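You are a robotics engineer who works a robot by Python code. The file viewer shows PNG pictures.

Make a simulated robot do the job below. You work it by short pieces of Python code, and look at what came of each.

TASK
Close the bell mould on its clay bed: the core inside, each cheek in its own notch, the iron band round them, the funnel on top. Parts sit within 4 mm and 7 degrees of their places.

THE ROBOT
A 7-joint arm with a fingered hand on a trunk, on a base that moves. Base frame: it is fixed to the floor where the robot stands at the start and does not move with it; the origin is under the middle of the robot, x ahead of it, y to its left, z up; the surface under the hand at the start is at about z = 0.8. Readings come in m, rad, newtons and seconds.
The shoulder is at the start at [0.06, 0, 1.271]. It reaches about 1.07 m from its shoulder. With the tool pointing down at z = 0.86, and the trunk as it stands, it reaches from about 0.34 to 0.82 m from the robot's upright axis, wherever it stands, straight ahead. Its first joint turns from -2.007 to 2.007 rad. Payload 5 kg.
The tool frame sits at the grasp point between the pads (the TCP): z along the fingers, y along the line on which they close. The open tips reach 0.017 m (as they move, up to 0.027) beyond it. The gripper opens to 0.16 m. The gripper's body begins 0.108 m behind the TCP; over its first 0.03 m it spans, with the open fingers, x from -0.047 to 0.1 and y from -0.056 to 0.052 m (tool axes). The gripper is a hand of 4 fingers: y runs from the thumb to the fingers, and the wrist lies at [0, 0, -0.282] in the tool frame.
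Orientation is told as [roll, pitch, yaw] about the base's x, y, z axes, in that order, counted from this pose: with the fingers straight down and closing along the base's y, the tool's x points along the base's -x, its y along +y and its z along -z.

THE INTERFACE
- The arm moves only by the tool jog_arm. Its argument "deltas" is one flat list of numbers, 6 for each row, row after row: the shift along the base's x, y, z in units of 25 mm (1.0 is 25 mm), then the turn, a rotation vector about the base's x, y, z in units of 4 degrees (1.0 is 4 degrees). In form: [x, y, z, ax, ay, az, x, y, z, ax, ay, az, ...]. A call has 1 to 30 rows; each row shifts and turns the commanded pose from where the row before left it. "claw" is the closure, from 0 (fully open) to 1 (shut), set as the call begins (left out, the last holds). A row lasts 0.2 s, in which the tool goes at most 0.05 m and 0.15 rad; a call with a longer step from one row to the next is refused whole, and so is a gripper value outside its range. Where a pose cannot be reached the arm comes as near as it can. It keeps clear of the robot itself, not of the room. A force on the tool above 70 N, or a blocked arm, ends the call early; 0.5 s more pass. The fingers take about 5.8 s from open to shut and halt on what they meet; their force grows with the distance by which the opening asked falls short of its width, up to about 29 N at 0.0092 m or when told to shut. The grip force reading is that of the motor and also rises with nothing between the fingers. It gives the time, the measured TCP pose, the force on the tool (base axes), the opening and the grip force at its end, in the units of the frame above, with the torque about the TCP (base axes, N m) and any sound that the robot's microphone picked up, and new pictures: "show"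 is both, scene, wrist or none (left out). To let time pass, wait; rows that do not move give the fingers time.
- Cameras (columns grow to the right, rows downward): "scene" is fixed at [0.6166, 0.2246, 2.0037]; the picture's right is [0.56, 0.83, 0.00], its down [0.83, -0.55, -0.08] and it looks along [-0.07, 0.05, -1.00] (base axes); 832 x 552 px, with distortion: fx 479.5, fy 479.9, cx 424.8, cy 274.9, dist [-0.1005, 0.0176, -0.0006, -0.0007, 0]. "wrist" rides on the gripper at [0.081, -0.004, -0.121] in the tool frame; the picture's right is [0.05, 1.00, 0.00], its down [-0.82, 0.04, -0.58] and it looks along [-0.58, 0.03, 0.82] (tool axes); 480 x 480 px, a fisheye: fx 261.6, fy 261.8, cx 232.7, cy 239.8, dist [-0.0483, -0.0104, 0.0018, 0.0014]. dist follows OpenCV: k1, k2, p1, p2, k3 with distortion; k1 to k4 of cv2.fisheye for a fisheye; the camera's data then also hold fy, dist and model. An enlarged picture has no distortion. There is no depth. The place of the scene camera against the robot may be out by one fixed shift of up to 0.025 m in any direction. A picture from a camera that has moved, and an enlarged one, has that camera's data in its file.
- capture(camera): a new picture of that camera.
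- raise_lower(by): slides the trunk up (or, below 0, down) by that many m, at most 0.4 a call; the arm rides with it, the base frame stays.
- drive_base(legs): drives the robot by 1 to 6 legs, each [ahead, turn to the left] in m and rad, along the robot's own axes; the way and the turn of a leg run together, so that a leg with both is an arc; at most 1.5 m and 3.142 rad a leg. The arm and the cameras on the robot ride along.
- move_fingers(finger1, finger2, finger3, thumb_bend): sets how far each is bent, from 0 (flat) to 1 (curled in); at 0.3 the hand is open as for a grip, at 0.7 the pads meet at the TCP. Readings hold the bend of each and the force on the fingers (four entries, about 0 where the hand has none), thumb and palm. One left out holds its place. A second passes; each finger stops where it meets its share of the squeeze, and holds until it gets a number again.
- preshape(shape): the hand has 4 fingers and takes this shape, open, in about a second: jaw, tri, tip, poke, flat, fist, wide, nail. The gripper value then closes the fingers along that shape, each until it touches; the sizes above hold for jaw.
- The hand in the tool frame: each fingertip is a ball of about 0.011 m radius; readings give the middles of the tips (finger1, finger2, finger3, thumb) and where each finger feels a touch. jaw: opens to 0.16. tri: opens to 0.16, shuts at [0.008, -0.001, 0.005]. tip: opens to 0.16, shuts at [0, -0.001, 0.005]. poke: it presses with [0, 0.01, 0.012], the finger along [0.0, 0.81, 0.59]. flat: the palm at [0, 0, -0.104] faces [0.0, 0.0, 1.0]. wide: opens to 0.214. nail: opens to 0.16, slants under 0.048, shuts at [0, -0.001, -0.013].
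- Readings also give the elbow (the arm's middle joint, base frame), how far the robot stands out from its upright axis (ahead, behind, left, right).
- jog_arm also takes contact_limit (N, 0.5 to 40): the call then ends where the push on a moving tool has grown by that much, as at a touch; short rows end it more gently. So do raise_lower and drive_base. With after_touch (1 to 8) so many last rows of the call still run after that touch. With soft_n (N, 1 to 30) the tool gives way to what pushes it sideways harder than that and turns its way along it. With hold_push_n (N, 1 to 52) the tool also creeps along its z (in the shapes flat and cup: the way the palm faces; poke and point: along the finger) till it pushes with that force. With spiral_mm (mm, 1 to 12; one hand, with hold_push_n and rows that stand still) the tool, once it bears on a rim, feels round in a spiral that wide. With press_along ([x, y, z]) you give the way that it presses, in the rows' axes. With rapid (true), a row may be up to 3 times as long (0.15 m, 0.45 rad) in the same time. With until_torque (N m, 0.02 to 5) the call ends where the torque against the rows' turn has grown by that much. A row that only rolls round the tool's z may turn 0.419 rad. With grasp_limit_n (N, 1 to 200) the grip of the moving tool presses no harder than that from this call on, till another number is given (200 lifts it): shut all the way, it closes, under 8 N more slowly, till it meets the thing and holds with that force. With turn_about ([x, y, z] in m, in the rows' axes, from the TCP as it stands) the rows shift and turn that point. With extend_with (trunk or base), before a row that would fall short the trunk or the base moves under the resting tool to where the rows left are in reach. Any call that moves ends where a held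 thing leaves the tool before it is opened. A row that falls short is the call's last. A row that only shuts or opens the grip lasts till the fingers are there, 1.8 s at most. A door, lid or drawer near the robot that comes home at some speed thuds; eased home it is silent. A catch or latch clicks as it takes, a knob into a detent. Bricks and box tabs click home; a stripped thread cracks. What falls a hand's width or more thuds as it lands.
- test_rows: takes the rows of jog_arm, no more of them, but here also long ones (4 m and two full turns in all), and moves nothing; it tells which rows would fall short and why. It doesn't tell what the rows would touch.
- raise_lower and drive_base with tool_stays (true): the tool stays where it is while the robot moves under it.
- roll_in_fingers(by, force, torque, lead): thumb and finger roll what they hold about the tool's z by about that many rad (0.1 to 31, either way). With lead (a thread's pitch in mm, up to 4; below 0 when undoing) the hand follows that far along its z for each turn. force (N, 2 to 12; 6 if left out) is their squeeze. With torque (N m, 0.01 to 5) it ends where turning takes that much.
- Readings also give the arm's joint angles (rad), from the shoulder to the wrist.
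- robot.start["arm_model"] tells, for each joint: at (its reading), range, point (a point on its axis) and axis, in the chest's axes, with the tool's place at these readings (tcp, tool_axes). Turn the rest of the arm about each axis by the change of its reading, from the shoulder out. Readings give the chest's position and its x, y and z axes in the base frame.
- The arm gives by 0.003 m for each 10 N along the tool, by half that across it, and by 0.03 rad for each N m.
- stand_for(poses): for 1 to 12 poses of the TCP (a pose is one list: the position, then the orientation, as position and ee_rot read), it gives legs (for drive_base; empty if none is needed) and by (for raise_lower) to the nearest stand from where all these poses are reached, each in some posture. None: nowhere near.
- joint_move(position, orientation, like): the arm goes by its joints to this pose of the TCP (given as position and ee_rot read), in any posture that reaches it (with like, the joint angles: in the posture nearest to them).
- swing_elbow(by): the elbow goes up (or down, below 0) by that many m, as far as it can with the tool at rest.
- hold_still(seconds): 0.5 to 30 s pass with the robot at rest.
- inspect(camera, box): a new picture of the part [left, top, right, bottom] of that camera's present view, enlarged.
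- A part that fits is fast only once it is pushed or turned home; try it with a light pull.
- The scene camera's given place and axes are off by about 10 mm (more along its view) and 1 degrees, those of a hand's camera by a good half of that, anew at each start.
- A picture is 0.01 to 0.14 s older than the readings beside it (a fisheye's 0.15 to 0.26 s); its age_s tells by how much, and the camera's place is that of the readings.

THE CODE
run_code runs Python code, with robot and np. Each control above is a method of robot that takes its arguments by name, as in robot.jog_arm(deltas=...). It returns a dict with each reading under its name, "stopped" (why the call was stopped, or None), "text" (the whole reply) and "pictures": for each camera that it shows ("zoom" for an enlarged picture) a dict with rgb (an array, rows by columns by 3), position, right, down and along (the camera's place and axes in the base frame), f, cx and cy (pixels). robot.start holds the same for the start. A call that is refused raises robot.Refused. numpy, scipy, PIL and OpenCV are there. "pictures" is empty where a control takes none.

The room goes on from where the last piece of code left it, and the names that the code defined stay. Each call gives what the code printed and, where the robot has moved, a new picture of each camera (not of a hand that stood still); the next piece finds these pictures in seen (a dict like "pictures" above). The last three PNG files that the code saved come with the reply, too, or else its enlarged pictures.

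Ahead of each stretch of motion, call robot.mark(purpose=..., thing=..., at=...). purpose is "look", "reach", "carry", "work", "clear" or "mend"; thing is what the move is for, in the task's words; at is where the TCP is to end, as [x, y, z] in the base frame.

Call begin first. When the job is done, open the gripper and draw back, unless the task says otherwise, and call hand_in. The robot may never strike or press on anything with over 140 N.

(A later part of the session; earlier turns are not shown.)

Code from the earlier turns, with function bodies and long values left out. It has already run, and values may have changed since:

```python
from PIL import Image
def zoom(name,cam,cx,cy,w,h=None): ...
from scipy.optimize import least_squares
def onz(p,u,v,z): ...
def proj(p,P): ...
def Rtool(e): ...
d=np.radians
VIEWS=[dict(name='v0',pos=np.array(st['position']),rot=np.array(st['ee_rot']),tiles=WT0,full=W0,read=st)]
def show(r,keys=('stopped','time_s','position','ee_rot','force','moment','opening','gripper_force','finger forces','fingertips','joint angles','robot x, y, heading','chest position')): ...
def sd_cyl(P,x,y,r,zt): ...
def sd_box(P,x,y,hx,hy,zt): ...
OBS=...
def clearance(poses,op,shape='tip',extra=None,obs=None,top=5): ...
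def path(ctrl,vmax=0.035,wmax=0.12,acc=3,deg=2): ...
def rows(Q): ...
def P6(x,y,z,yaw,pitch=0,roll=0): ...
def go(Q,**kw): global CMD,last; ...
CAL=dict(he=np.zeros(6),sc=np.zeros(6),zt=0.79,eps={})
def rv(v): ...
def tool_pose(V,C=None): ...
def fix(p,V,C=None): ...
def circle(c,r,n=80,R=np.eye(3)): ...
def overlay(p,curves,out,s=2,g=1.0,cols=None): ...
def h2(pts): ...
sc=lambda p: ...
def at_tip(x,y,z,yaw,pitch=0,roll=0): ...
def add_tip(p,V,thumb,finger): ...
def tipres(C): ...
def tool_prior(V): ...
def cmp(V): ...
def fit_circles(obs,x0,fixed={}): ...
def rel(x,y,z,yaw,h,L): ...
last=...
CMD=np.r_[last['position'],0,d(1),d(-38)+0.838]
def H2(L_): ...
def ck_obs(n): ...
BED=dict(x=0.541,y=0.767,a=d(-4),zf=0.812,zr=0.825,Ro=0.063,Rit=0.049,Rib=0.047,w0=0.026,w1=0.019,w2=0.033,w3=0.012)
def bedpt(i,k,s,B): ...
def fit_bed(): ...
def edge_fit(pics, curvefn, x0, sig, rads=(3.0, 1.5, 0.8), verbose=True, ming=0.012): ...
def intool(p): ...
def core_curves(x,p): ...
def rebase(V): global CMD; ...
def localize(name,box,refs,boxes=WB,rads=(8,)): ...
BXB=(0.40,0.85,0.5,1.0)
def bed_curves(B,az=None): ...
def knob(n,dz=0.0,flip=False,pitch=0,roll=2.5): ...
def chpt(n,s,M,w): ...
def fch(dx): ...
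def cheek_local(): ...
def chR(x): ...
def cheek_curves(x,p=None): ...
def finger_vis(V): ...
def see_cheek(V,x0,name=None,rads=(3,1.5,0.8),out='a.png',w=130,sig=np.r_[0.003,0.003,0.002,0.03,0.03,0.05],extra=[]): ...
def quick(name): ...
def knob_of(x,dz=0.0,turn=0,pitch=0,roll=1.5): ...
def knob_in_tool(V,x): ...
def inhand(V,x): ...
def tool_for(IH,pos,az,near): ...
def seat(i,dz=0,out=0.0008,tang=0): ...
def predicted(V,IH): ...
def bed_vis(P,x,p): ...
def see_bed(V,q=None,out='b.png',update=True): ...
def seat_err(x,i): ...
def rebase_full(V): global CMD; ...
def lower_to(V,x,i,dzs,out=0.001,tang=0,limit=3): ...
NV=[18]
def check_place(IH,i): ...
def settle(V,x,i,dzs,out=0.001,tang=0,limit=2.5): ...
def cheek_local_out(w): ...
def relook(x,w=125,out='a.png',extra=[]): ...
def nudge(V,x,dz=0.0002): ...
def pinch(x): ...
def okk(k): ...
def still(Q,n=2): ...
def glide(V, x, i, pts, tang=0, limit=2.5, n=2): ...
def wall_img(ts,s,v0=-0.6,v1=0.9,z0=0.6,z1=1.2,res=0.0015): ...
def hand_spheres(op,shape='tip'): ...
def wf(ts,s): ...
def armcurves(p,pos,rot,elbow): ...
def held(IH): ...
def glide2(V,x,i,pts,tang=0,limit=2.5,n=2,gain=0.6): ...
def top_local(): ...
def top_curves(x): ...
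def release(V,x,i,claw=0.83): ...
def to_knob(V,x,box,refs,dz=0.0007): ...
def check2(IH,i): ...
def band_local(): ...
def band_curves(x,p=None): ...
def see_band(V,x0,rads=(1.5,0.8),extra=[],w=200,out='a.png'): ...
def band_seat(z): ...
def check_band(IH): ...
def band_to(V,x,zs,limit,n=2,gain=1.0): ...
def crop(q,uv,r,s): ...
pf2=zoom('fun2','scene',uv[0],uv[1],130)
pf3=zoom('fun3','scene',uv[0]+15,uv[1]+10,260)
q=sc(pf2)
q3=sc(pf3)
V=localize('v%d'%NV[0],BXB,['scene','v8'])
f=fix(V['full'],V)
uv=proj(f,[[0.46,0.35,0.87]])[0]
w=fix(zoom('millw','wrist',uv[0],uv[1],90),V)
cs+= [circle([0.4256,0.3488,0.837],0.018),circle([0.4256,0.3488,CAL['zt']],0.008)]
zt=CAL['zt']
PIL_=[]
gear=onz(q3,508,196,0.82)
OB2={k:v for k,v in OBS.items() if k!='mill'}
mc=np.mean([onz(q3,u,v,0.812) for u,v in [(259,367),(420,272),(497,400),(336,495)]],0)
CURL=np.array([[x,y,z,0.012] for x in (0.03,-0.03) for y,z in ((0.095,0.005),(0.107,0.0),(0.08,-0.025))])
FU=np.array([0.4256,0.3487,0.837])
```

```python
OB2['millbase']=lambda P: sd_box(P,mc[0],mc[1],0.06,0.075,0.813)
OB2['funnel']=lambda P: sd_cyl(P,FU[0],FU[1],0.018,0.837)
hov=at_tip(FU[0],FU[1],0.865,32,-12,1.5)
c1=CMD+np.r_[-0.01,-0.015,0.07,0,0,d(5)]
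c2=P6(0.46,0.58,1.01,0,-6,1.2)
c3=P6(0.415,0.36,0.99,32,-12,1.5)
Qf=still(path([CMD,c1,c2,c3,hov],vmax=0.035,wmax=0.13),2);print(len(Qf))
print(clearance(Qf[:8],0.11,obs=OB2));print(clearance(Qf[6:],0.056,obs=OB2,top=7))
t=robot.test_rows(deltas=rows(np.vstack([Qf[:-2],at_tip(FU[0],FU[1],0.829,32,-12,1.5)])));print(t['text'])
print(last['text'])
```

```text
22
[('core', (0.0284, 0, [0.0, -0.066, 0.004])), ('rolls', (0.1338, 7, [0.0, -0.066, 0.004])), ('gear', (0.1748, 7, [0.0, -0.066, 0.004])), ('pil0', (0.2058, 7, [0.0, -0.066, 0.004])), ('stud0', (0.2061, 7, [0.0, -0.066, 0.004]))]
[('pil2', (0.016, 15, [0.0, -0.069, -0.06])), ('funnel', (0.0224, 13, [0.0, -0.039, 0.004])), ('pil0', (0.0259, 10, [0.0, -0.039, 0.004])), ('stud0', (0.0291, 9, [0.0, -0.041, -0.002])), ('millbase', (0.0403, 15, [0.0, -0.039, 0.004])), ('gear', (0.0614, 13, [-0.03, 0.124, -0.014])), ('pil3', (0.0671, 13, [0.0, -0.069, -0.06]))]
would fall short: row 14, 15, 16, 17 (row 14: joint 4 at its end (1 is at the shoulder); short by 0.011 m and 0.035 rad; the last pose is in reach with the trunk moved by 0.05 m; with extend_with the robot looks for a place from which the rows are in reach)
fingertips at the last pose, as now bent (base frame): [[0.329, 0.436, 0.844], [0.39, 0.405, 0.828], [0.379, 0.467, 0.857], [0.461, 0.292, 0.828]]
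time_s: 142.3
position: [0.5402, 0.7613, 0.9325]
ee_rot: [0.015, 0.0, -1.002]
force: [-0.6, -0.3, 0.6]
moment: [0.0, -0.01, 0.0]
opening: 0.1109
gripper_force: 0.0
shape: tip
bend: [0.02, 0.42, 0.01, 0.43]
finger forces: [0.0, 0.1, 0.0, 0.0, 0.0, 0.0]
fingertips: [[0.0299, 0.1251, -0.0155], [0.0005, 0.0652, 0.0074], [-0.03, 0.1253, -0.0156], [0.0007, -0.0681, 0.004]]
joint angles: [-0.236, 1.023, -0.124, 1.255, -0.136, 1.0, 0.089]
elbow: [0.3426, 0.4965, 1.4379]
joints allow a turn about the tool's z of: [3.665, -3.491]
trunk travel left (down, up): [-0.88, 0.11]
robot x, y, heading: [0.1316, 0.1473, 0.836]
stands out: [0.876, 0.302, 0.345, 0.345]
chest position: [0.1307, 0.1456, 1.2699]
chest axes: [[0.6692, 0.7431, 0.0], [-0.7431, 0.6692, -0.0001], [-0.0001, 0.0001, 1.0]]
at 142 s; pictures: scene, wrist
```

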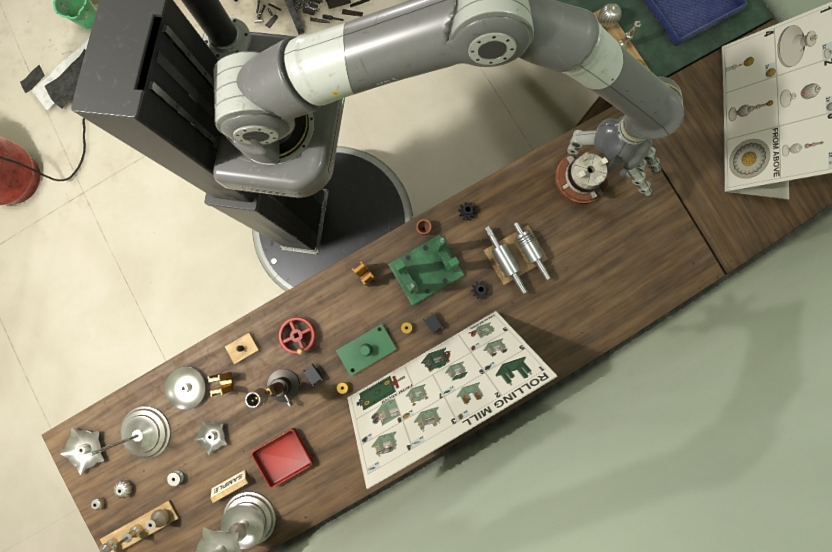

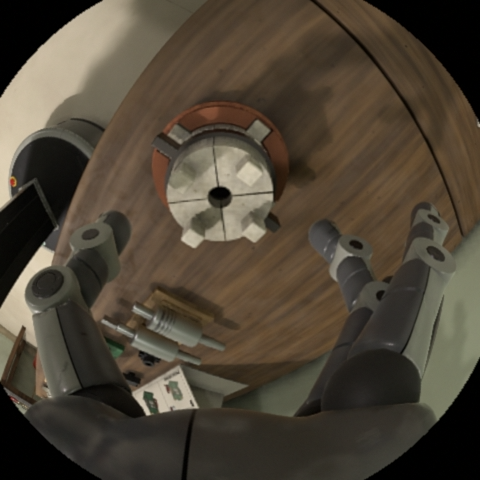

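```python
am=robot.start['arm_model'];print({k:(v if k in('tcp',) else type(v)) for k,v in am.items()} if isinstance(am,dict) else am)
sh=np.array([0.171,0.190,1.27])
def wdist(q,dz=0): return np.linalg.norm(q[:3]+Rtool(q[3:])@[0,0,-0.282]-sh-[0,0,dz])
print([round(wdist(q_),3) for q_ in Qf])
for yaw in (28,32,36):
  for pitch in (-8,-10,-12):
    g=at_tip(FU[0],FU[1],0.8315,yaw,pitch,1.5)
    ob={k:v for k,v in OB2.items() if k!='funnel'}
    print(yaw,pitch,[round(wdist(g+np.r_[0,0,h,0,0,0],0.1),3) for h in (0,0.03,0.06,0.09)],[(k,v[0]) for k,v in clearance([g+np.r_[0,0,h,0,0,0] for h in (0,0.01,0.02,0.04,0.06)],0.056,extra=CURL,obs=ob,top=5)])
print(am)
```

```text
{'at': <class 'list'>, 'range': <class 'list'>, 'point': <class 'list'>, 'axis': <class 'list'>, 'slides': <class 'list'>, 'tcp': [0.4946, -0.1826, -0.2203], 'tool_axes': <class 'list'>}
[np.float64(0.679), np.float64(0.675), np.float64(0.664), np.float64(0.64), np.float64(0.615), np.float64(0.589), np.float64(0.562), np.float64(0.533), np.float64(0.501), np.float64(0.465), np.float64(0.427), np.float64(0.39), np.float64(0.354), np.float64(0.319), np.float64(0.288), np.float64(0.266), np.float64(0.256), np.float64(0.258), np.float64(0.266), np.float64(0.271), np.float64(0.271), np.float64(0.271)]
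28 -8 [np.float64(0.364), np.float64(0.343), np.float64(0.324), np.float64(0.307)] [('millbase', 0.0092), ('gear', 0.0096), ('pil2', 0.0168), ('stud0', 0.0192), ('pil0', 0.0211)]
28 -10 [np.float64(0.358), np.float64(0.337), np.float64(0.318), np.float64(0.3)] [('millbase', 0.0092), ('gear', 0.01), ('pil2', 0.0174), ('stud0', 0.0229), ('pil0', 0.0249)]
28 -12 [np.float64(0.352), np.float64(0.331), np.float64(0.311), np.float64(0.293)] [('millbase', 0.0092), ('gear', 0.0105), ('pil2', 0.0182), ('stud0', 0.0269), ('pil0', 0.0287)]
32 -8 [np.float64(0.364), np.float64(0.344), np.float64(0.325), np.float64(0.308)] [('millbase', 0.0081), ('pil2', 0.0155), ('gear', 0.0164), ('pil0', 0.0189), ('stud0', 0.0189)]
32 -10 [np.float64(0.358), np.float64(0.337), np.float64(0.318), np.float64(0.3)] [('millbase', 0.0081), ('pil2', 0.0157), ('gear', 0.0168), ('pil0', 0.0226), ('stud0', 0.0233)]
32 -12 [np.float64(0.353), np.float64(0.331), np.float64(0.311), np.float64(0.293)] [('millbase', 0.0081), ('pil2', 0.016), ('gear', 0.0172), ('pil0', 0.0264), ('stud0', 0.0274)]
36 -8 [np.float64(0.364), np.float64(0.344), np.float64(0.325), np.float64(0.308)] [('millbase', 0.0073), ('pil2', 0.0153), ('stud0', 0.0161), ('pil0', 0.0168), ('gear', 0.0233)]
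36 -10 [np.float64(0.359), np.float64(0.338), np.float64(0.318), np.float64(0.301)] [('millbase', 0.0073), ('pil2', 0.0149), ('pil0', 0.0204), ('stud0', 0.0206), ('gear', 0.0237)]
36 -12 [np.float64(0.353), np.float64(0.332), np.float64(0.312), np.float64(0.294)] [('millbase', 0.0073), ('pil2', 0.0147), ('pil0', 0.0241), ('gear', 0.0241), ('stud0', 0.0251)]
{'at': [0.49777, 0.41225, 0.11537, 2.04064, -0.28152, 0.80529, -2.11761], 'range': [[-1.95477, 1.95477], [-0.31416, 2.70526], [-2.56563, 2.56563], [0.03491, 2.56563], [-2.86234, 2.86234], [-2.86234, 2.86234], [-3.00197, 3.00197]], 'point': [[0.0599, 0.0, -0.0999], [0.0599, 0.0, 0.0001], [0.1008, -0.0222, 0.1064], [0.2299, -0.0872, 0.3388], [0.3334, -0.1264, 0.2672], [0.4945, -0.1827, 0.0614], [0.4946, -0.1827, -0.0086]], 'axis': [[0.0, 0.0, -1.0], [0.4774, 0.8787, 0.0], [0.352, -0.1913, 0.9163], [0.3816, 0.9232, 0.0461], [0.6027, -0.2107, -0.7697], [0.4503, 0.7399, -0.4998], [0.0003, 0.0003, -1.0]], 'slides': [False, False, False, False, False, False, False], 'tcp': [0.4946, -0.1826, -0.2203], 'tool_axes': [[-1.0, -0.0001, -0.0003], [-0.0001, 1.0, 0.0003], [0.0003, 0.0003, -1.0]]}
at 142 s; pictures: none, as the robot has not moved
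```

```python
robot.mark(purpose='clear',thing='iron band',at=[float(CMD[0]),float(CMD[1]),float(CMD[2]+0.09)])
last=robot.raise_lower(by=0.09);show(last);print(last['text'])
CMD=CMD+np.r_[0,0,0.09,0,0,0]
hov=at_tip(FU[0],FU[1],0.866,32,-8,1.5)
c2=P6(0.45,0.58,1.0,5,-5,1.2)
c3=P6(0.41,0.375,0.915,32,-8,1.5)
Qf=still(path([CMD,c2,c3,hov],vmax=0.035,wmax=0.13),2);print(len(Qf))
print([round(float(wdist(q_,0.09)),3) for q_ in Qf])
print(clearance(Qf,0.08,obs=OB2,top=7));print(clearance(Qf[6:],0.056,obs=OB2,top=7))
t=robot.test_rows(deltas=rows(np.vstack([Qf[:-2],at_tip(FU[0],FU[1],0.829,32,-8,1.5)])));print(t['text'][:500])
```

```text
stopped None
time_s 144.0
position [0.5413, 0.762, 1.0233]
ee_rot [0.014, 0.0, -1.002]
force [-0.4, 0.6, -0.2]
moment [0.02, -0.02, -0.02]
opening 0.1109
gripper_force 0.1
finger forces [0.0, 0.0, 0.0, 0.0, 0.0, 0.0]
fingertips [[0.0299, 0.1251, -0.0155], [0.0005, 0.0652, 0.0074], [-0.03, 0.1253, -0.0156], [0.0007, -0.0681, 0.004]]
joint angles [-0.243, 1.028, -0.134, 1.25, -0.124, 1.004, 0.08]
robot x, y, heading [0.1316, 0.1473, 0.836]
chest position [0.1318, 0.1465, 1.3603]
time_s: 144.0
position: [0.5413, 0.762, 1.0233]
ee_rot: [0.014, 0.0, -1.002]
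force: [-0.4, 0.6, -0.2]
moment: [0.02, -0.02, -0.02]
opening: 0.1109
gripper_force: 0.1
shape: tip
bend: [0.02, 0.42, 0.01, 0.43]
finger forces: [0.0, 0.0, 0.0, 0.0, 0.0, 0.0]
fingertips: [[0.0299, 0.1251, -0.0155], [0.0005, 0.0652, 0.0074], [-0.03, 0.1253, -0.0156], [0.0007, -0.0681, 0.004]]
joint angles: [-0.243, 1.028, -0.134, 1.25, -0.124, 1.004, 0.08]
elbow: [0.3425, 0.4971, 1.5271]
trunk travel left (down, up): [-0.97, 0.02]
robot x, y, heading: [0.1316, 0.1473, 0.836]
stands out: [0.877, 0.302, 0.345, 0.345]
chest position: [0.1318, 0.1465, 1.3603]
chest axes: [[0.6692, 0.7431, -0.0003], [-0.7431, 0.6692, -0.0002], [0.0001, 0.0004, 1.0]]
21
[0.679, 0.672, 0.657, 0.634, 0.609, 0.584, 0.558, 0.53, 0.502, 0.471, 0.44, 0.409, 0.382, 0.359, 0.341, 0.329, 0.325, 0.33, 0.334, 0.334, 0.334]
[('pil2', (0.0148, 20, [0.0, -0.07, -0.06])), ('pil0', (0.0209, 15, [0.0, -0.059, -0.026])), ('stud0', (0.0265, 14, [0.0, -0.063, -0.04])), ('funnel', (0.0312, 20, [0.0, -0.051, 0.004])), ('millbase', (0.0402, 18, [0.0, -0.051, 0.004])), ('gear', (0.0597, 18, [0.0, 0.051, 0.006])), ('pil3', (0.064, 20, [0.0, -0.07, -0.06]))]
[('pil2', (0.0155, 12, [0.0, -0.069, -0.06])), ('funnel', (0.0232, 12, [0.0, -0.039, 0.004])), ('pil0', (0.025, 9, [0.0, -0.054, -0.033])), ('stud0', (0.0275, 9, [0.0, -0.062, -0.046])), ('millbase', (0.0413, 14, [0.0, -0.039, 0.004])), ('gear', (0.0599, 14, [-0.03, 0.124, -0.014])), ('pil3', (0.0646, 14, [0.0, -0.069, -0.06]))]
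every row is in reach
fingertips at the last pose, as now bent (base frame): [[0.331, 0.437, 0.847], [0.39, 0.405, 0.828], [0.381, 0.468, 0.855], [0.462, 0.292, 0.828]]
at 144 s; pictures: scene, wrist
```

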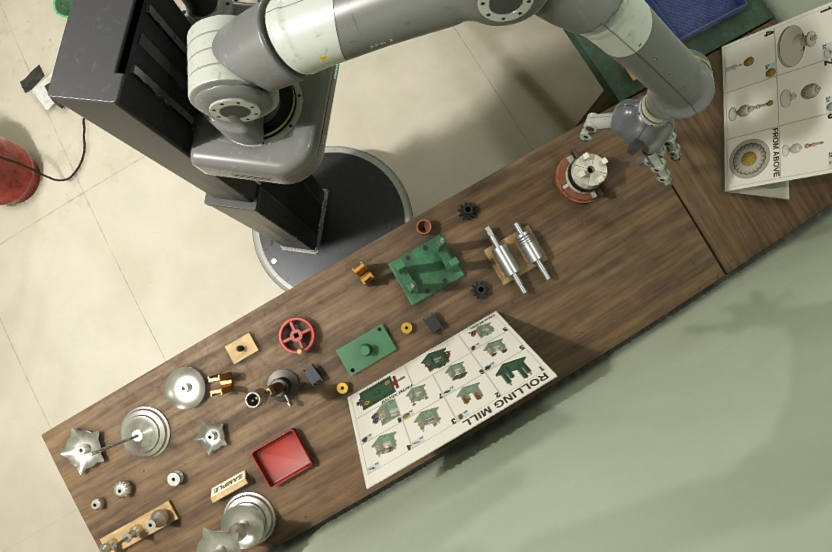

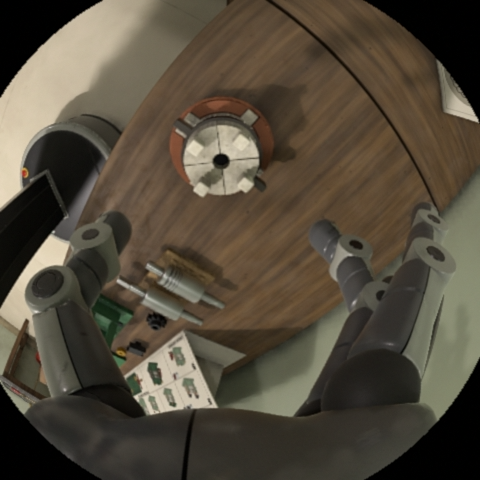

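```python
NV[0]+=1;V=localize('v%d'%NV[0],BXB,['scene','v8'])
hc=band_seat(0).copy();hc[2]=0.8777
uv=proj(fix(V['full'],V),[hc])[0];hz=zoom('hole57','wrist',uv[0],uv[1],90);V57=V
overlay(fix(hz,V),[circle(hc,0.0092),circle(hc,0.0405)],'a.png',g=0.8)
robot.mark(purpose='reach',thing='funnel',at=[float(v) for v in at_tip(FU[0],FU[1],0.8315,32,-8,1.5)[:3]])
go(Qf,claw=0.65)
```

```text
v57 scene 251 median shift [-0.4946 -0.0825]
v57 v8 181 median shift [-0.4631 -0.0056]
v57 read [0.29 0.32 0.63] [1.2 1.8 1.1]
v57 camd [ 0.9  -0.4  -0.97] [ 0.6 -0.2  1.8]
v57 cmd [ 0.08 -0.43  1.58] [ 1.1  0.  -0.6]
hole57 4.59 times; it has an f, cx and cy of its own (480, 480, 3) 1200.0 301.0 635.6
CMD [0.4249 0.3485 0.871 ] [ 1.5 -8.  32. ] err mm [ 1.3804  0.3259 -2.0574] rot err deg [0.0508 0.0066 0.2068]
stopped None
time_s 148.1
position [0.4263, 0.3488, 0.8689]
ee_rot [0.027, -0.14, 0.562]
force [-0.9, -1.0, 0.0]
moment [0.01, -0.06, 0.0]
opening 0.0552
gripper_force 0.2
finger forces [0.0, 0.1, 0.1, 0.0, 0.0, 0.0]
fingertips [[0.0298, 0.1222, -0.0114], [0.0001, 0.0385, 0.0071], [-0.03, 0.1253, -0.0156], [0.0005, -0.0405, 0.0037]]
joint angles [-0.094, 1.066, -0.328, 2.457, -0.363, -0.663, -0.691]
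robot x, y, heading [0.1316, 0.1473, 0.836]
chest position [0.1315, 0.1462, 1.3604]
EXTRA mean force [0.41, 0.35, -0.93]
EXTRA joints allow a turn about the tool's z of [5.934, -3.316]
at 148 s; pictures: scene, wrist, hole57.png, a.png
```

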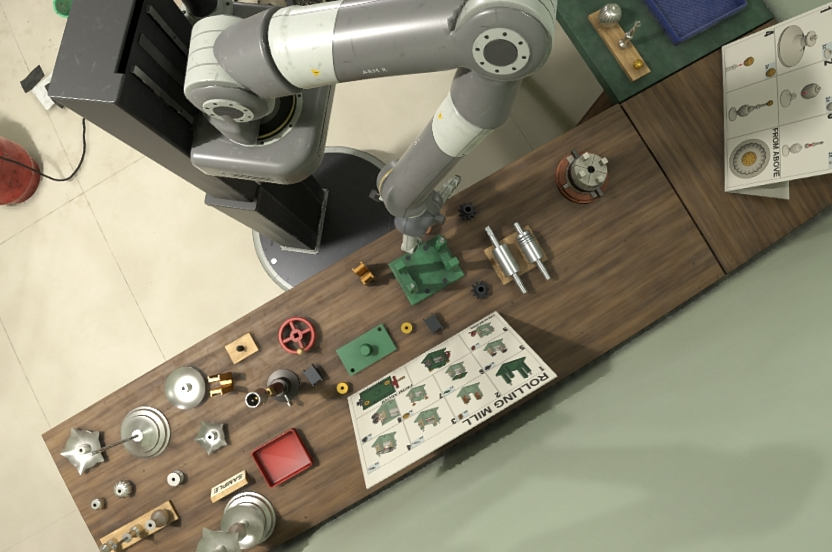

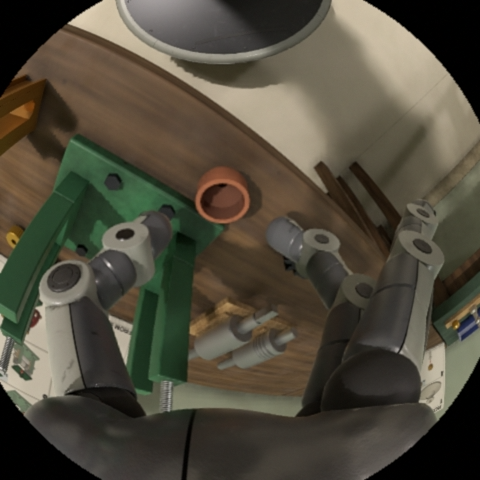

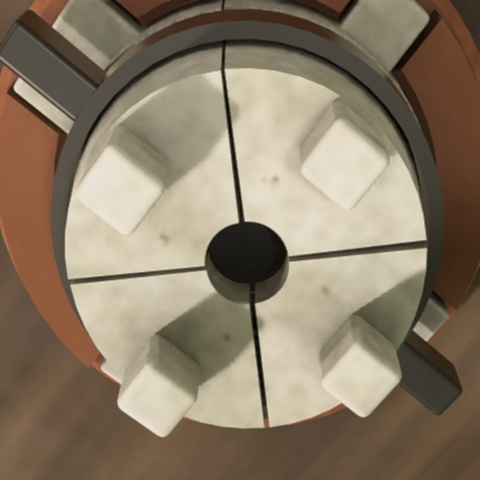

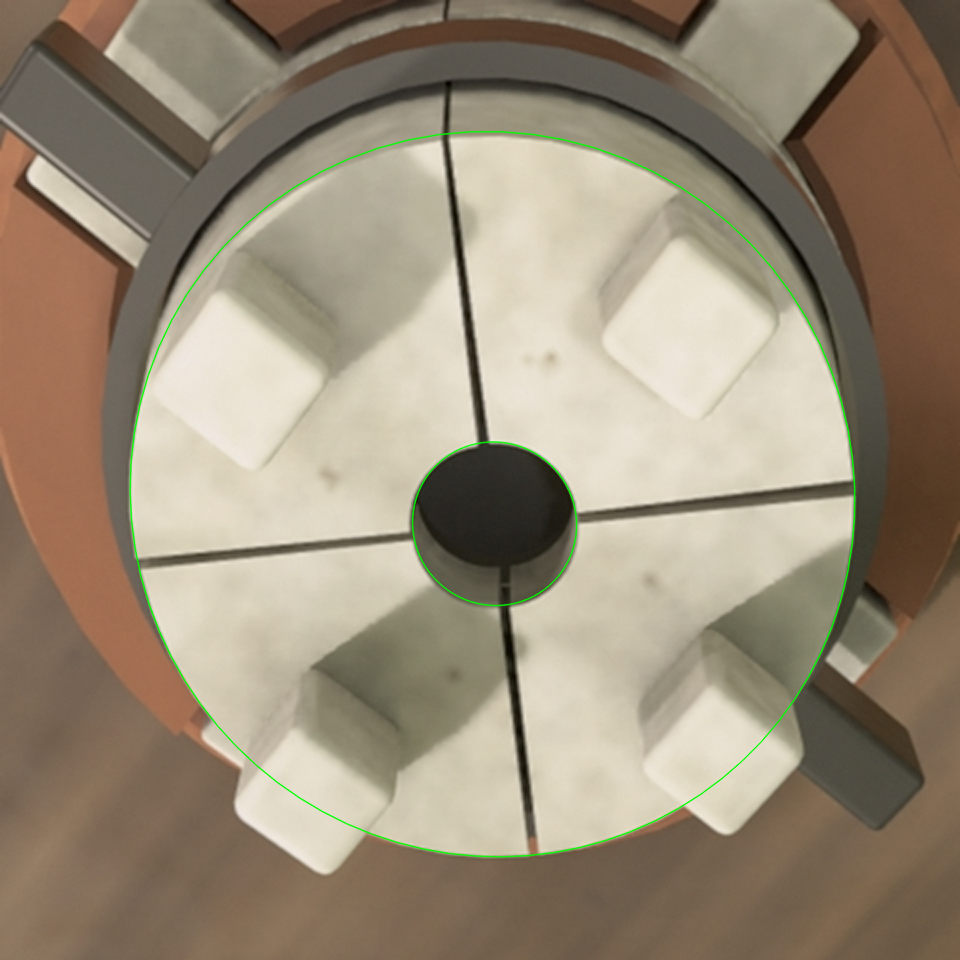

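```python
BXF=(0.40,0.75,0.05,0.70)
NV[0]+=1;V=localize('v%d'%NV[0],BXF,['scene'])
uv=proj(fix(V['full'],V),[FU])[0];fz=zoom('fz58','wrist',uv[0],uv[1],90);V58=V
qw=fix(fz,V)
def fun_curves(x,Ro,Ri):
    R=rv([x[3],x[4],0]);return [circle(x[:3],Ro,60,R),circle(x[:3],Ri,60,R)]
xx=edge_fit([qw,sc(pf2)],lambda x,p:fun_curves(np.r_[x[:3],0,0],x[3],x[4]),np.r_[FU,0.018,0.015],np.r_[0.003,0.003,0.003,0.001,0.001],rads=(1.5,1,0.7))
print(xx)
overlay(qw,fun_curves(np.r_[xx[:3],0,0],xx[3],xx[4]),'a.png',g=0.7)
a=overlay(sc(pf2),fun_curves(np.r_[xx[:3],0,0],xx[3],xx[4]),None,s=6);Image.fromarray(a[1300:2100,2100:2950]).save('b.png')
print(tool_pose(V)[0])
```

```text
v58 scene 40 median shift [ 1.2873 -0.8045]
v58 read [-0.93  0.88 -1.03] [1.8 0.5 2.2]
v58 camd [-0.12  0.4  -0.75] [ 0.5 -0.9  0.7]
v58 cmd [-2.31  0.56  1.03] [ 0.9  0.4 -1.4]
fz58 5.05 times; it has an f, cx and cy of its own (480, 480, 3) 1321.6 298.5 443.0
edges [120, 120] median mm 0.016 sd [0.03 0.03 0.08 0.03 0.03]
[0.4253 0.3487 0.8369 0.0181 0.0149]
[0.4272 0.3479 0.8699]
at 148 s; pictures: fz58.png, a.png, b.png
```

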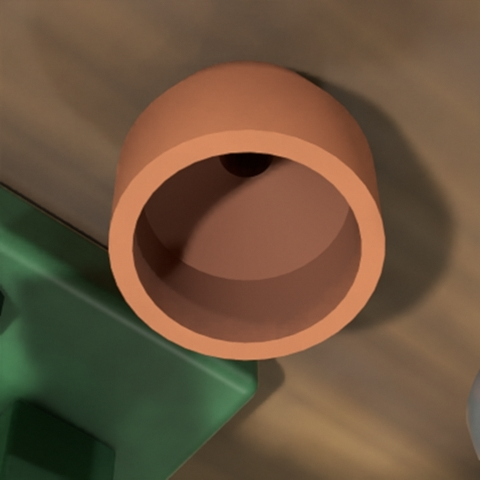

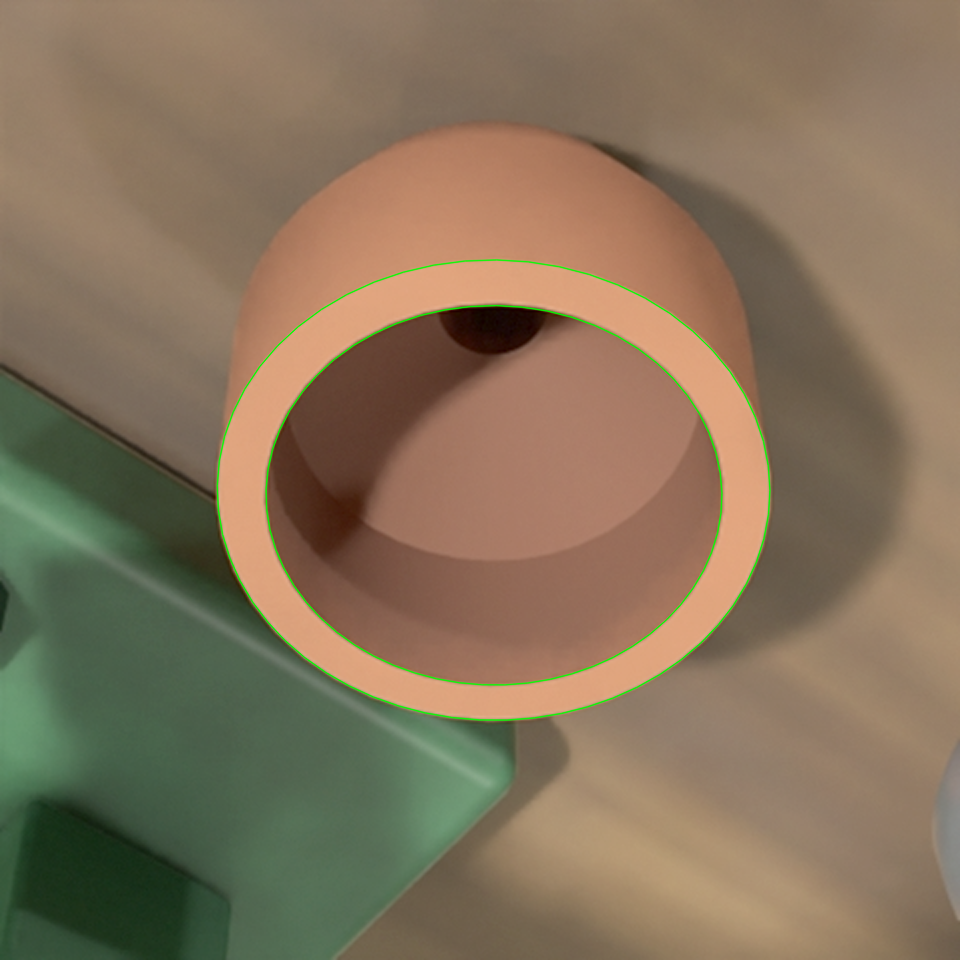

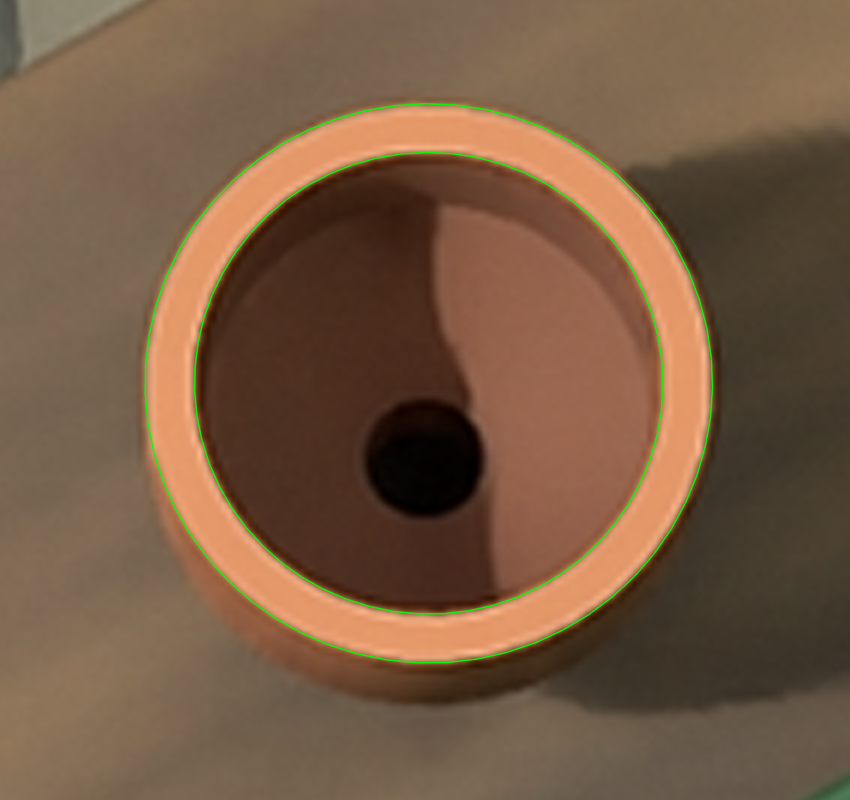

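```python
FU=xx[:3].copy();RO,RI=xx[3],xx[4]
# inner crease and throat
def fitc(obs,z0,r0):
    def f(y): return [ (np.hypot(*(onz(p,u,v,y[0])[:2]-FU[:2]))-y[1])*1000 for p,u,v in obs]
    s=least_squares(f,[z0,r0],x_scale=0.001);print(FU[2]-s.x[0],s.x[1],np.round(s.fun,2));return FU[2]-s.x[0],s.x[1]
qs=sc(pf2);S6=lambda u,v:(qs,(2100+u+0.5)/6-0.5,(1300+v+0.5)/6-0.5);W2=lambda u,v:(qw,(u+0.5)/2-0.5,(v+0.5)/2-0.5)
CRE=fitc([W2(495,561),W2(292,425),W2(697,425),W2(620,524),W2(370,526),S6(440,204),S6(580,266),S6(270,268)],0.823,0.015)
THR=fitc([W2(492,354),W2(440,318),W2(543,318),S6(365,458),S6(485,458),S6(425,518),S6(425,398)],0.81,0.004)
rebase_full(V);print(CMD)
g=at_tip(FU[0],FU[1],FU[2]-0.006,32,-8,2.8)
m=g+np.r_[0,0,0.02,0,0,0]
Q=still(path([CMD,m,g],vmax=0.007,wmax=0.03,acc=2),2);print(len(Q))
print(clearance(Q,0.055,extra=CURL,obs=OB2,top=6))
```

```text
0.01389665366126891 0.014446602369891285 [-0.   -0.08  0.13 -0.02  0.    0.06 -0.05 -0.05]
0.02513404913614381 0.0039058911867828204 [-0.01  0.03 -0.14 -0.01  0.01  0.    0.11]
[ 0.4272  0.3479  0.8699  0.0252 -0.1395  0.56  ]
9
[('millbase', (0.0072, 8, [0.0, -0.038, 0.004])), ('funnel', (0.0082, 8, [0.0, -0.038, 0.004])), ('pil2', (0.0139, 0, [0.0, -0.069, -0.06])), ('gear', (0.0172, 6, [-0.03, 0.095, 0.005])), ('stud0', (0.0182, 8, [-0.058, 0.0, -0.152])), ('pil0', (0.0186, 6, [-0.03, -0.036, -0.122]))]
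at 148 s; pictures: none, as the robot has not moved
```

```python
go(Q,contact_limit=3)
def fcur(x,p=None):
    R=rv([x[3],x[4],0]);ax=R[:,2]
    return [circle(x[:3],RO,60,R),circle(x[:3],RI,60,R),circle(x[:3]-ax*CRE[0],CRE[1],60,R),circle(x[:3]-ax*THR[0],THR[1],20,R)]
def see_fun(V,x0,sig=None,out='a.png',w=120,rads=(1.5,1,0.6)):
    uv=proj(fix(V['full'],V),[x0[:3]])[0];q=fix(zoom(V['name']+'_fun','wrist',uv[0],uv[1]-8,w),V)
    fv=finger_vis(V)
    def vis(P,x,p):
        ax=rv([x[3],x[4],0])[:,2];o=p['position'];t=((x[:3]-o)@ax)/((P-o)@ax);H=o+(P-o)*t[:,None]
        deep=(x[:3]-P)@ax>0.002
        return fv(P,x,p)&(~deep|(np.linalg.norm(H-x[:3],axis=1)<RI-0.0015))
    q['vis']=vis
    x=edge_fit([q],fcur,x0[:5],np.r_[0.003,0.003,0.003,0.05,0.05] if sig is None else sig,rads=rads)
    if out: overlay(q,fcur(x),out,g=0.7)
    x=np.r_[x,0];print('funnel',x[:3],'tilt deg',np.degrees(x[3:5]),'in hand mm',inhand(V,x)[0]*1000)
    return x,q
NV[0]+=1;V=localize('v%d'%NV[0],BXF,['scene','v58'])
xf,qq=see_fun(V,np.r_[FU,0,0,0])
tp,tR=tool_pose(V);print([ (tp+tR@np.array(last['fingertips'][i])-xf[:3]).round(4) for i in (1,3)], tR.T@(xf[:3]-[0,0,0.006]-tp))
```

```text
CMD [0.4246 0.3484 0.8359] [ 2.8 -8.  32. ] err mm [-2.4428  0.0994  0.1031] rot err deg [-0.3014 -0.1461 -0.0184]
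stopped None
time_s 150.1
position [0.4222, 0.3485, 0.836]
ee_rot [0.043, -0.139, 0.559]
force [0.3, 0.5, 0.5]
moment [0.01, 0.0, -0.01]
opening 0.0552
gripper_force 0.1
finger forces [0.0, 0.1, 0.1, 0.0, 0.1, 0.0]
fingertips [[0.0298, 0.1222, -0.0114], [0.0001, 0.0385, 0.0071], [-0.03, 0.1253, -0.0156], [0.0005, -0.0405, 0.0037]]
joint angles [-0.075, 1.173, -0.302, 2.402, -0.312, -0.73, -0.691]
robot x, y, heading [0.1316, 0.1473, 0.836]
chest position [0.1316, 0.1462, 1.3603]
EXTRA mean force [0.19, 0.37, 0.32]
EXTRA joints allow a turn about the tool's z of [6.109, -2.967]
v59 scene 35 median shift [-0.2881  0.1582]
v59 v58 40 median shift [-0.34   -0.5285]
v59 read [-0.74  0.28 -0.31] [-1.6 -0.5  1.9]
v59 camd [-0.06 -0.27  0.76] [ 1.1 -1.  -0. ]
v59 cmd [ 1.7   0.18 -0.41] [3.6 2.1 2.2]
v59_fun 3.79 times; it has an f, cx and cy of its own (480, 480, 3) 991.5 301.0 272.4
edges [143] median mm 0.017 sd [0.21 0.15 0.29 4.26 4.1 ]
funnel [0.425  0.3486 0.8375] tilt deg [-0.2297  0.1367] in hand mm [-2.118  -0.7613 -0.9455]
[array([-0.022 ,  0.0329, -0.0065]), array([ 0.0194, -0.0344, -0.0067])] [-0.0013 -0.001   0.005 ]
at 150 s; pictures: scene, wrist, v59_fun.png, a.png
```

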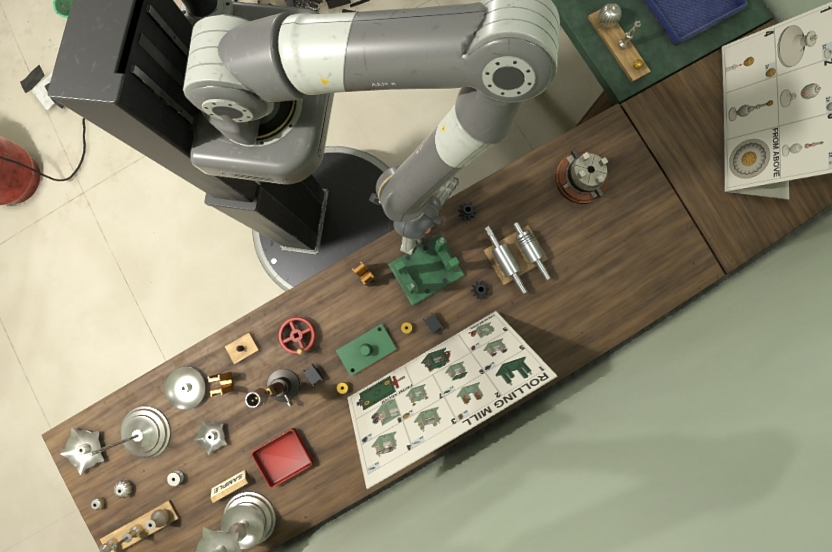

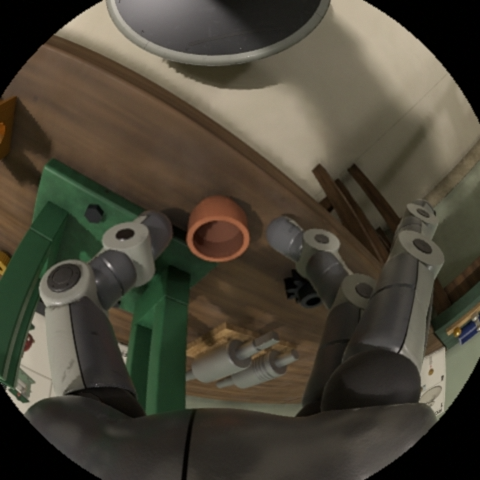

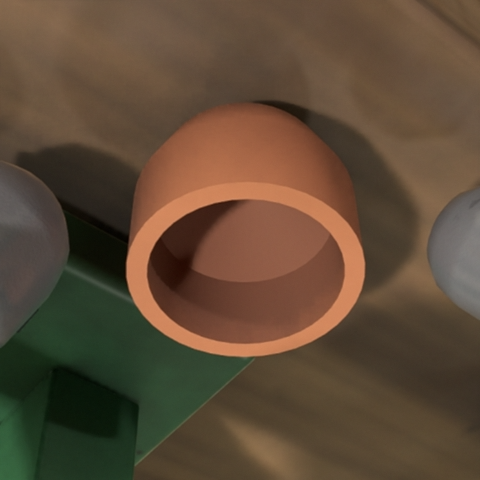

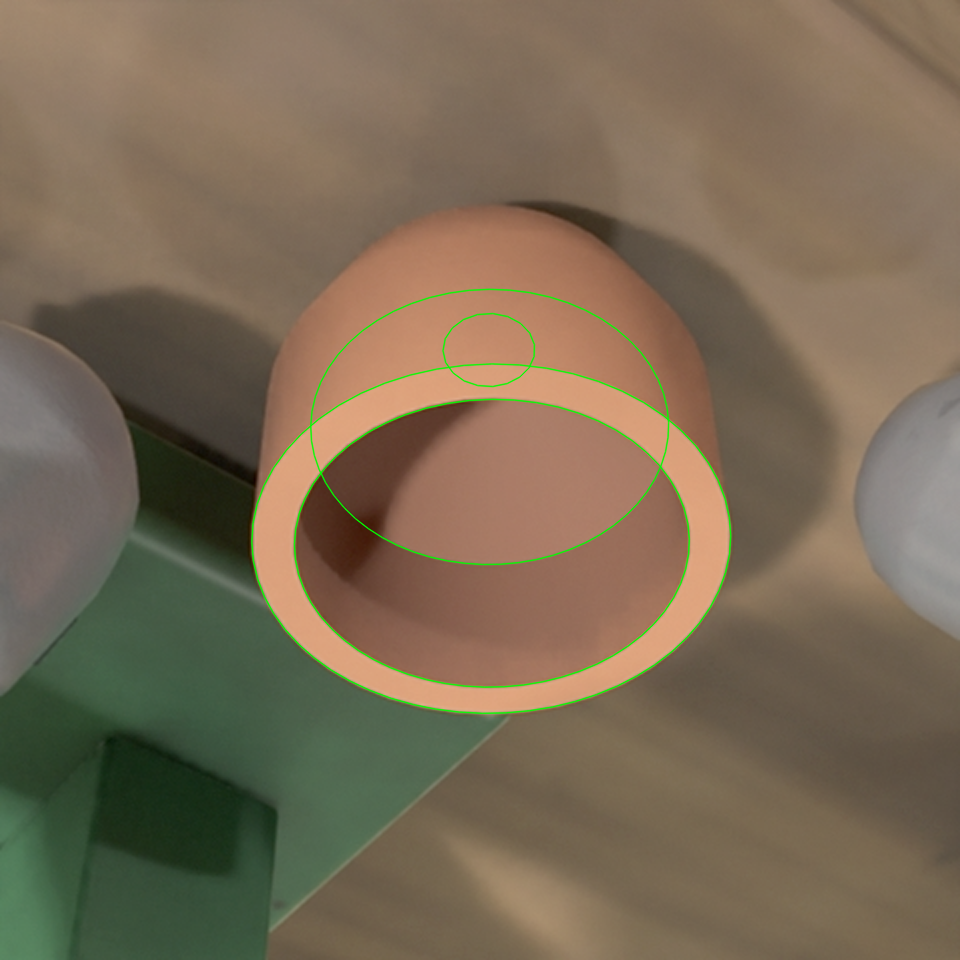

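```python
rebase_full(V)
g=CMD+np.r_[0.0014,0.0007,0,0,0,0]
go(still([CMD,g],8),claw=1,grasp_limit_n=7)
NV[0]+=1;V=localize('v%d'%NV[0],BXF,['scene','v59'])
xf,qq=see_fun(V,xf)
```

```text
CMD [0.4243 0.3489 0.8363] [ 2.5576 -7.99   31.9087] err mm [-1.9392  1.1782 -1.2081] rot err deg [-0.0925 -0.0273  0.1066]
stopped None
time_s 152.4
position [0.4224, 0.3501, 0.8351]
ee_rot [0.043, -0.139, 0.559]
force [0.0, -0.1, -0.9]
moment [0.0, -0.02, 0.04]
opening 0.031
gripper_force 7.1
finger forces [0.0, 6.5, 0.0, 0.1, 6.5, 0.0]
fingertips [[0.0301, 0.1041, -0.0002], [0.0, 0.025, 0.0053], [-0.0302, 0.1072, -0.0009], [0.0005, -0.0314, 0.0044]]
joint angles [-0.075, 1.171, -0.302, 2.398, -0.314, -0.726, -0.691]
robot x, y, heading [0.1316, 0.1473, 0.836]
chest position [0.1318, 0.1461, 1.3603]
EXTRA mean force [0.01, -0.09, 0.05]
EXTRA touch [None, [0.0008, 0.0161, 0.0054], None, [-0.0004, -0.0194, 0.0037]]
EXTRA joints allow a turn about the tool's z of [6.109, -2.967]
v60 scene 25 median shift [ 0.6387 -0.4089]
v60 v59 36 median shift [ 0.6136 -0.1855]
v60 read [-1.01  1.15 -1.15] [-1.1  0.   1.8]
v60 camd [ 0.39  0.85 -0.26] [0.8 1.3 1.4]
v60 cmd [ 0.93 -0.02  0.06] [ 0.5  0.5 -0.1]
v60_fun 3.78 times; it has an f, cx and cy of its own (480, 480, 3) 989.4 305.1 276.4
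edges [127] median mm 0.018 sd [0.25 0.17 0.34 4.46 4.34]
funnel [0.425  0.3483 0.8379] tilt deg [-0.2824  0.1499] in hand mm [-1.2237 -1.2885 -1.5793]
at 152 s; pictures: scene, wrist, v60_fun.png, a.png
```

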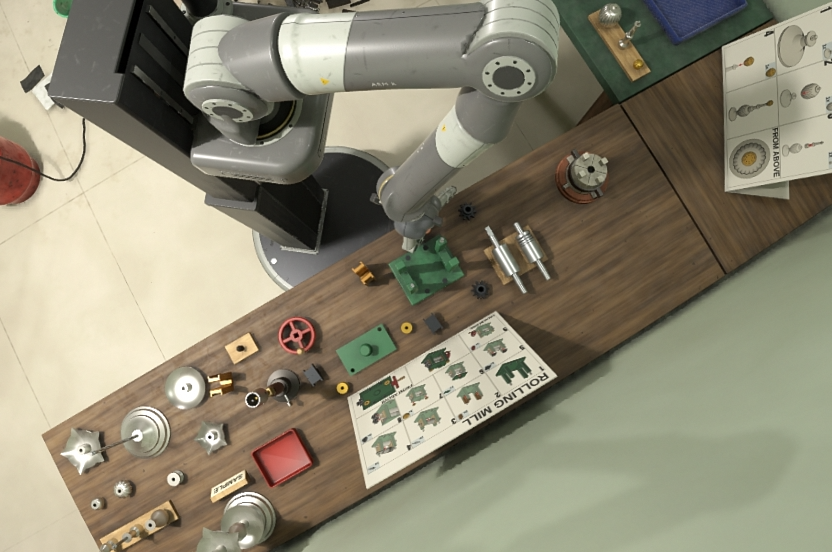

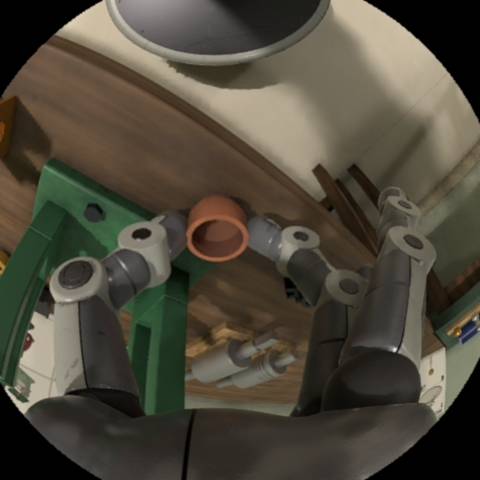

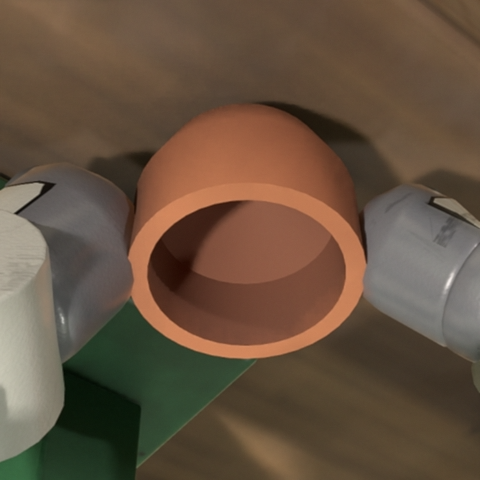

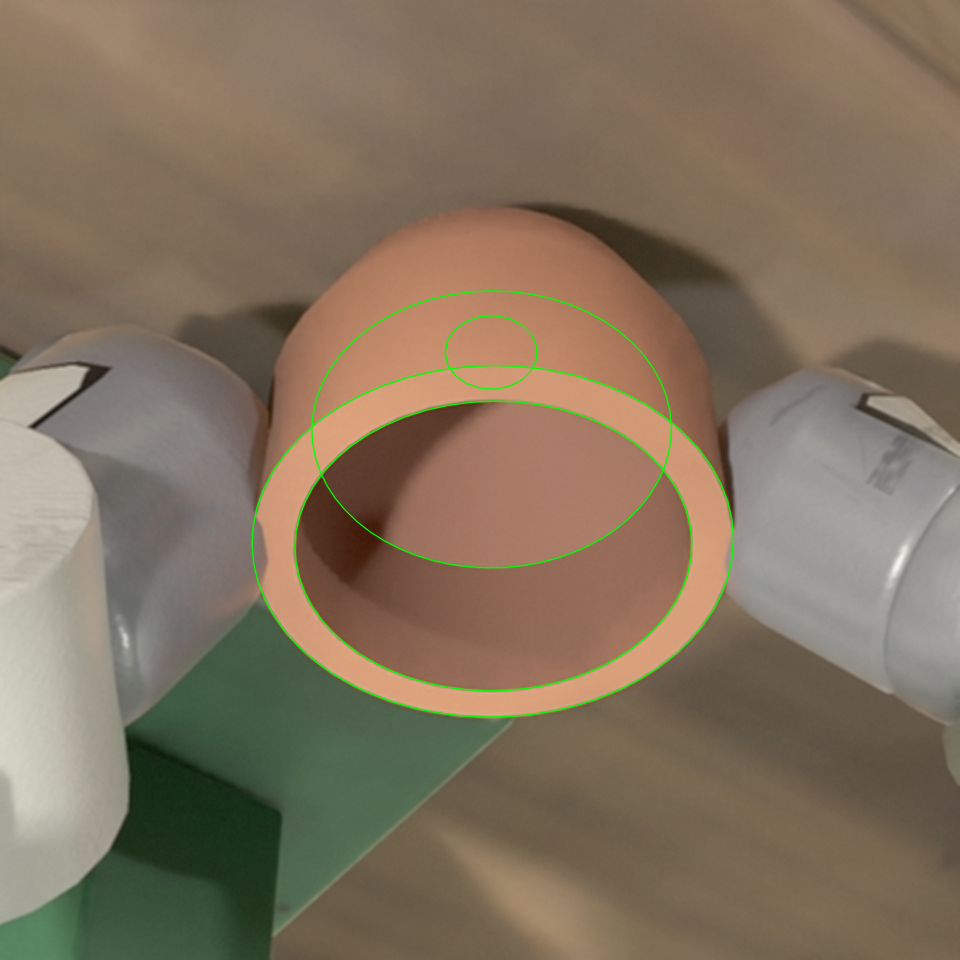

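```python
IHF=inhand(V,xf);rebase_full(V)
HF=FU[2]-zt;print('height',HF)
FS=np.array([list(IHF[0]+IHF[1]@[0,0,-h])+[r] for h,r in ((0.004,0.019),(0.012,0.019),(0.022,0.013),(0.03,0.01))])
top=np.r_[band_seat(0)[:2],0.8777]
hv=tool_for(IHF,top+[0,0,HF+0.010],d(41)-CMD[5],41);print(hv[:3],np.degrees(hv[3:]))
c1=CMD+np.r_[-0.002,0.002,0.045,0,0,0]
c2=CMD+np.r_[-0.01,0.06,0.09,0,0,0]
c3=0.5*(CMD+hv);c3[:3]=[0.46,0.58,0.975]
c4=hv+np.r_[0,0,0.055,0,0,0]
c5=hv+np.r_[0,0,0.02,0,0,0]
Qc=still(path([CMD,c1,c2,c3,c4,c5,hv],vmax=0.03,wmax=0.1,acc=6),3);print(len(Qc))
print([round(float(wdist(q_,0.09)),3) for q_ in Qc])
ob={k:v for k,v in OB2.items() if k not in('funnel','core')}
ob['mould']=lambda P: sd_cyl(P,top[0],top[1],0.046,0.8777)
for k in range(4):
    a_=BED['a']+k*np.pi/2
    def kn(P,a_=a_):
        D=P[:,:2]-top[:2];u=D@[np.cos(a_),np.sin(a_)]-0.032;v=D@[-np.sin(a_),np.cos(a_)]
        q_=np.stack([abs(u)-0.007,abs(v)-0.0066,P[:,2]-0.8955],1);return np.linalg.norm(np.maximum(q_,0),axis=1)+np.minimum(q_.max(1),0)
    ob['knob%d'%k]=kn
print(np.degrees(BED['a']))
print(clearance(Qc,0.034,extra=np.vstack([CURL,FS]),obs=ob,top=9))
print(clearance([hv-np.r_[0,0,0.021,0,0,0]],0.034,extra=CURL,obs=ob,top=6))
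print(Qc[:,:3].round(3))
t=robot.test_rows(deltas=rows(np.vstack([Qc[:-3],hv-np.r_[0,0,0.025,0,0,0]])));print(t['text'][:200])
```

```text
height 0.035581959608952385
[0.5398 0.7611 0.9216] [ 2.6812 -8.2757 40.977 ]
27
[0.357, 0.353, 0.347, 0.338, 0.329, 0.324, 0.329, 0.341, 0.358, 0.378, 0.4, 0.423, 0.448, 0.475, 0.502, 0.53, 0.558, 0.587, 0.616, 0.64, 0.65, 0.653, 0.656, 0.657, 0.657, 0.657, 0.657]
-4.077840744641375
[('mould', (0.0056, 26, [0.003, -0.003, 0.028])), ('knob0', (0.0106, 26, [0.001, -0.002, 0.01])), ('knob1', (0.0106, 26, [0.001, -0.002, 0.01])), ('knob2', (0.0106, 26, [0.001, -0.002, 0.01])), ('knob3', (0.0106, 26, [0.001, -0.002, 0.01])), ('millbase', (0.0126, 0, [0.0, -0.028, 0.004])), ('pil2', (0.0164, 0, [0.0, -0.068, -0.06])), ('gear', (0.018, 0, [-0.03, 0.095, 0.005])), ('pil0', (0.0193, 0, [-0.03, -0.036, -0.122]))]
[('knob3', (0.0015, 0, [0.0, -0.028, 0.004])), ('knob0', (0.0018, 0, [0.0, -0.028, 0.004])), ('knob2', (0.0036, 0, [0.0, 0.028, 0.006])), ('knob1', (0.0042, 0, [0.0, 0.028, 0.006])), ('mould', (0.0052, 0, [0.0, -0.028, 0.004])), ('rolls', (0.1363, 0, [0.0, -0.068, -0.06]))]
[[0.423 0.349 0.836]
 [0.423 0.349 0.841]
 [0.423 0.35  0.851]
 [0.422 0.354 0.865]
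 [0.42  0.362 0.883]
 [0.418 0.378 0.902]
 [0.418 0.403 0.918]
 [0.421 0.43  0.929]
 [0.427 0.457 0.939]
 [0.434 0.485 0.948]
 [0.442 0.512 0.955]
 [0.45  0.54  0.962]
 [0.459 0.568 0.967]
 [0.469 0.596 0.971]
 [0.48  0.623 0.974]
 [0.491 0.651 0.975]
 [0.503 0.678 0.976]
 [0.515 0.705 0.975]
 [0.527 0.732 0.973]
 [0.537 0.754 0.967]
 [0.54  0.761 0.951]
 [0.54  0.761 0.936]
 [0.54  0.761 0.927]
 [0.54  0.761 0.922]
 [0.54  0.761 0.922]
 [0.54  0.761 0.922]
 [0.54  0.761 0.922]]
every row is in reach
fingertips at the last pose, as now bent (base frame): [[0.449, 0.82, 0.897], [0.525, 0.781, 0.892], [0.491, 0.861, 0.907], [0.56, 0.74, 0.891]]
at 152 s; pictures: scene, wrist
```

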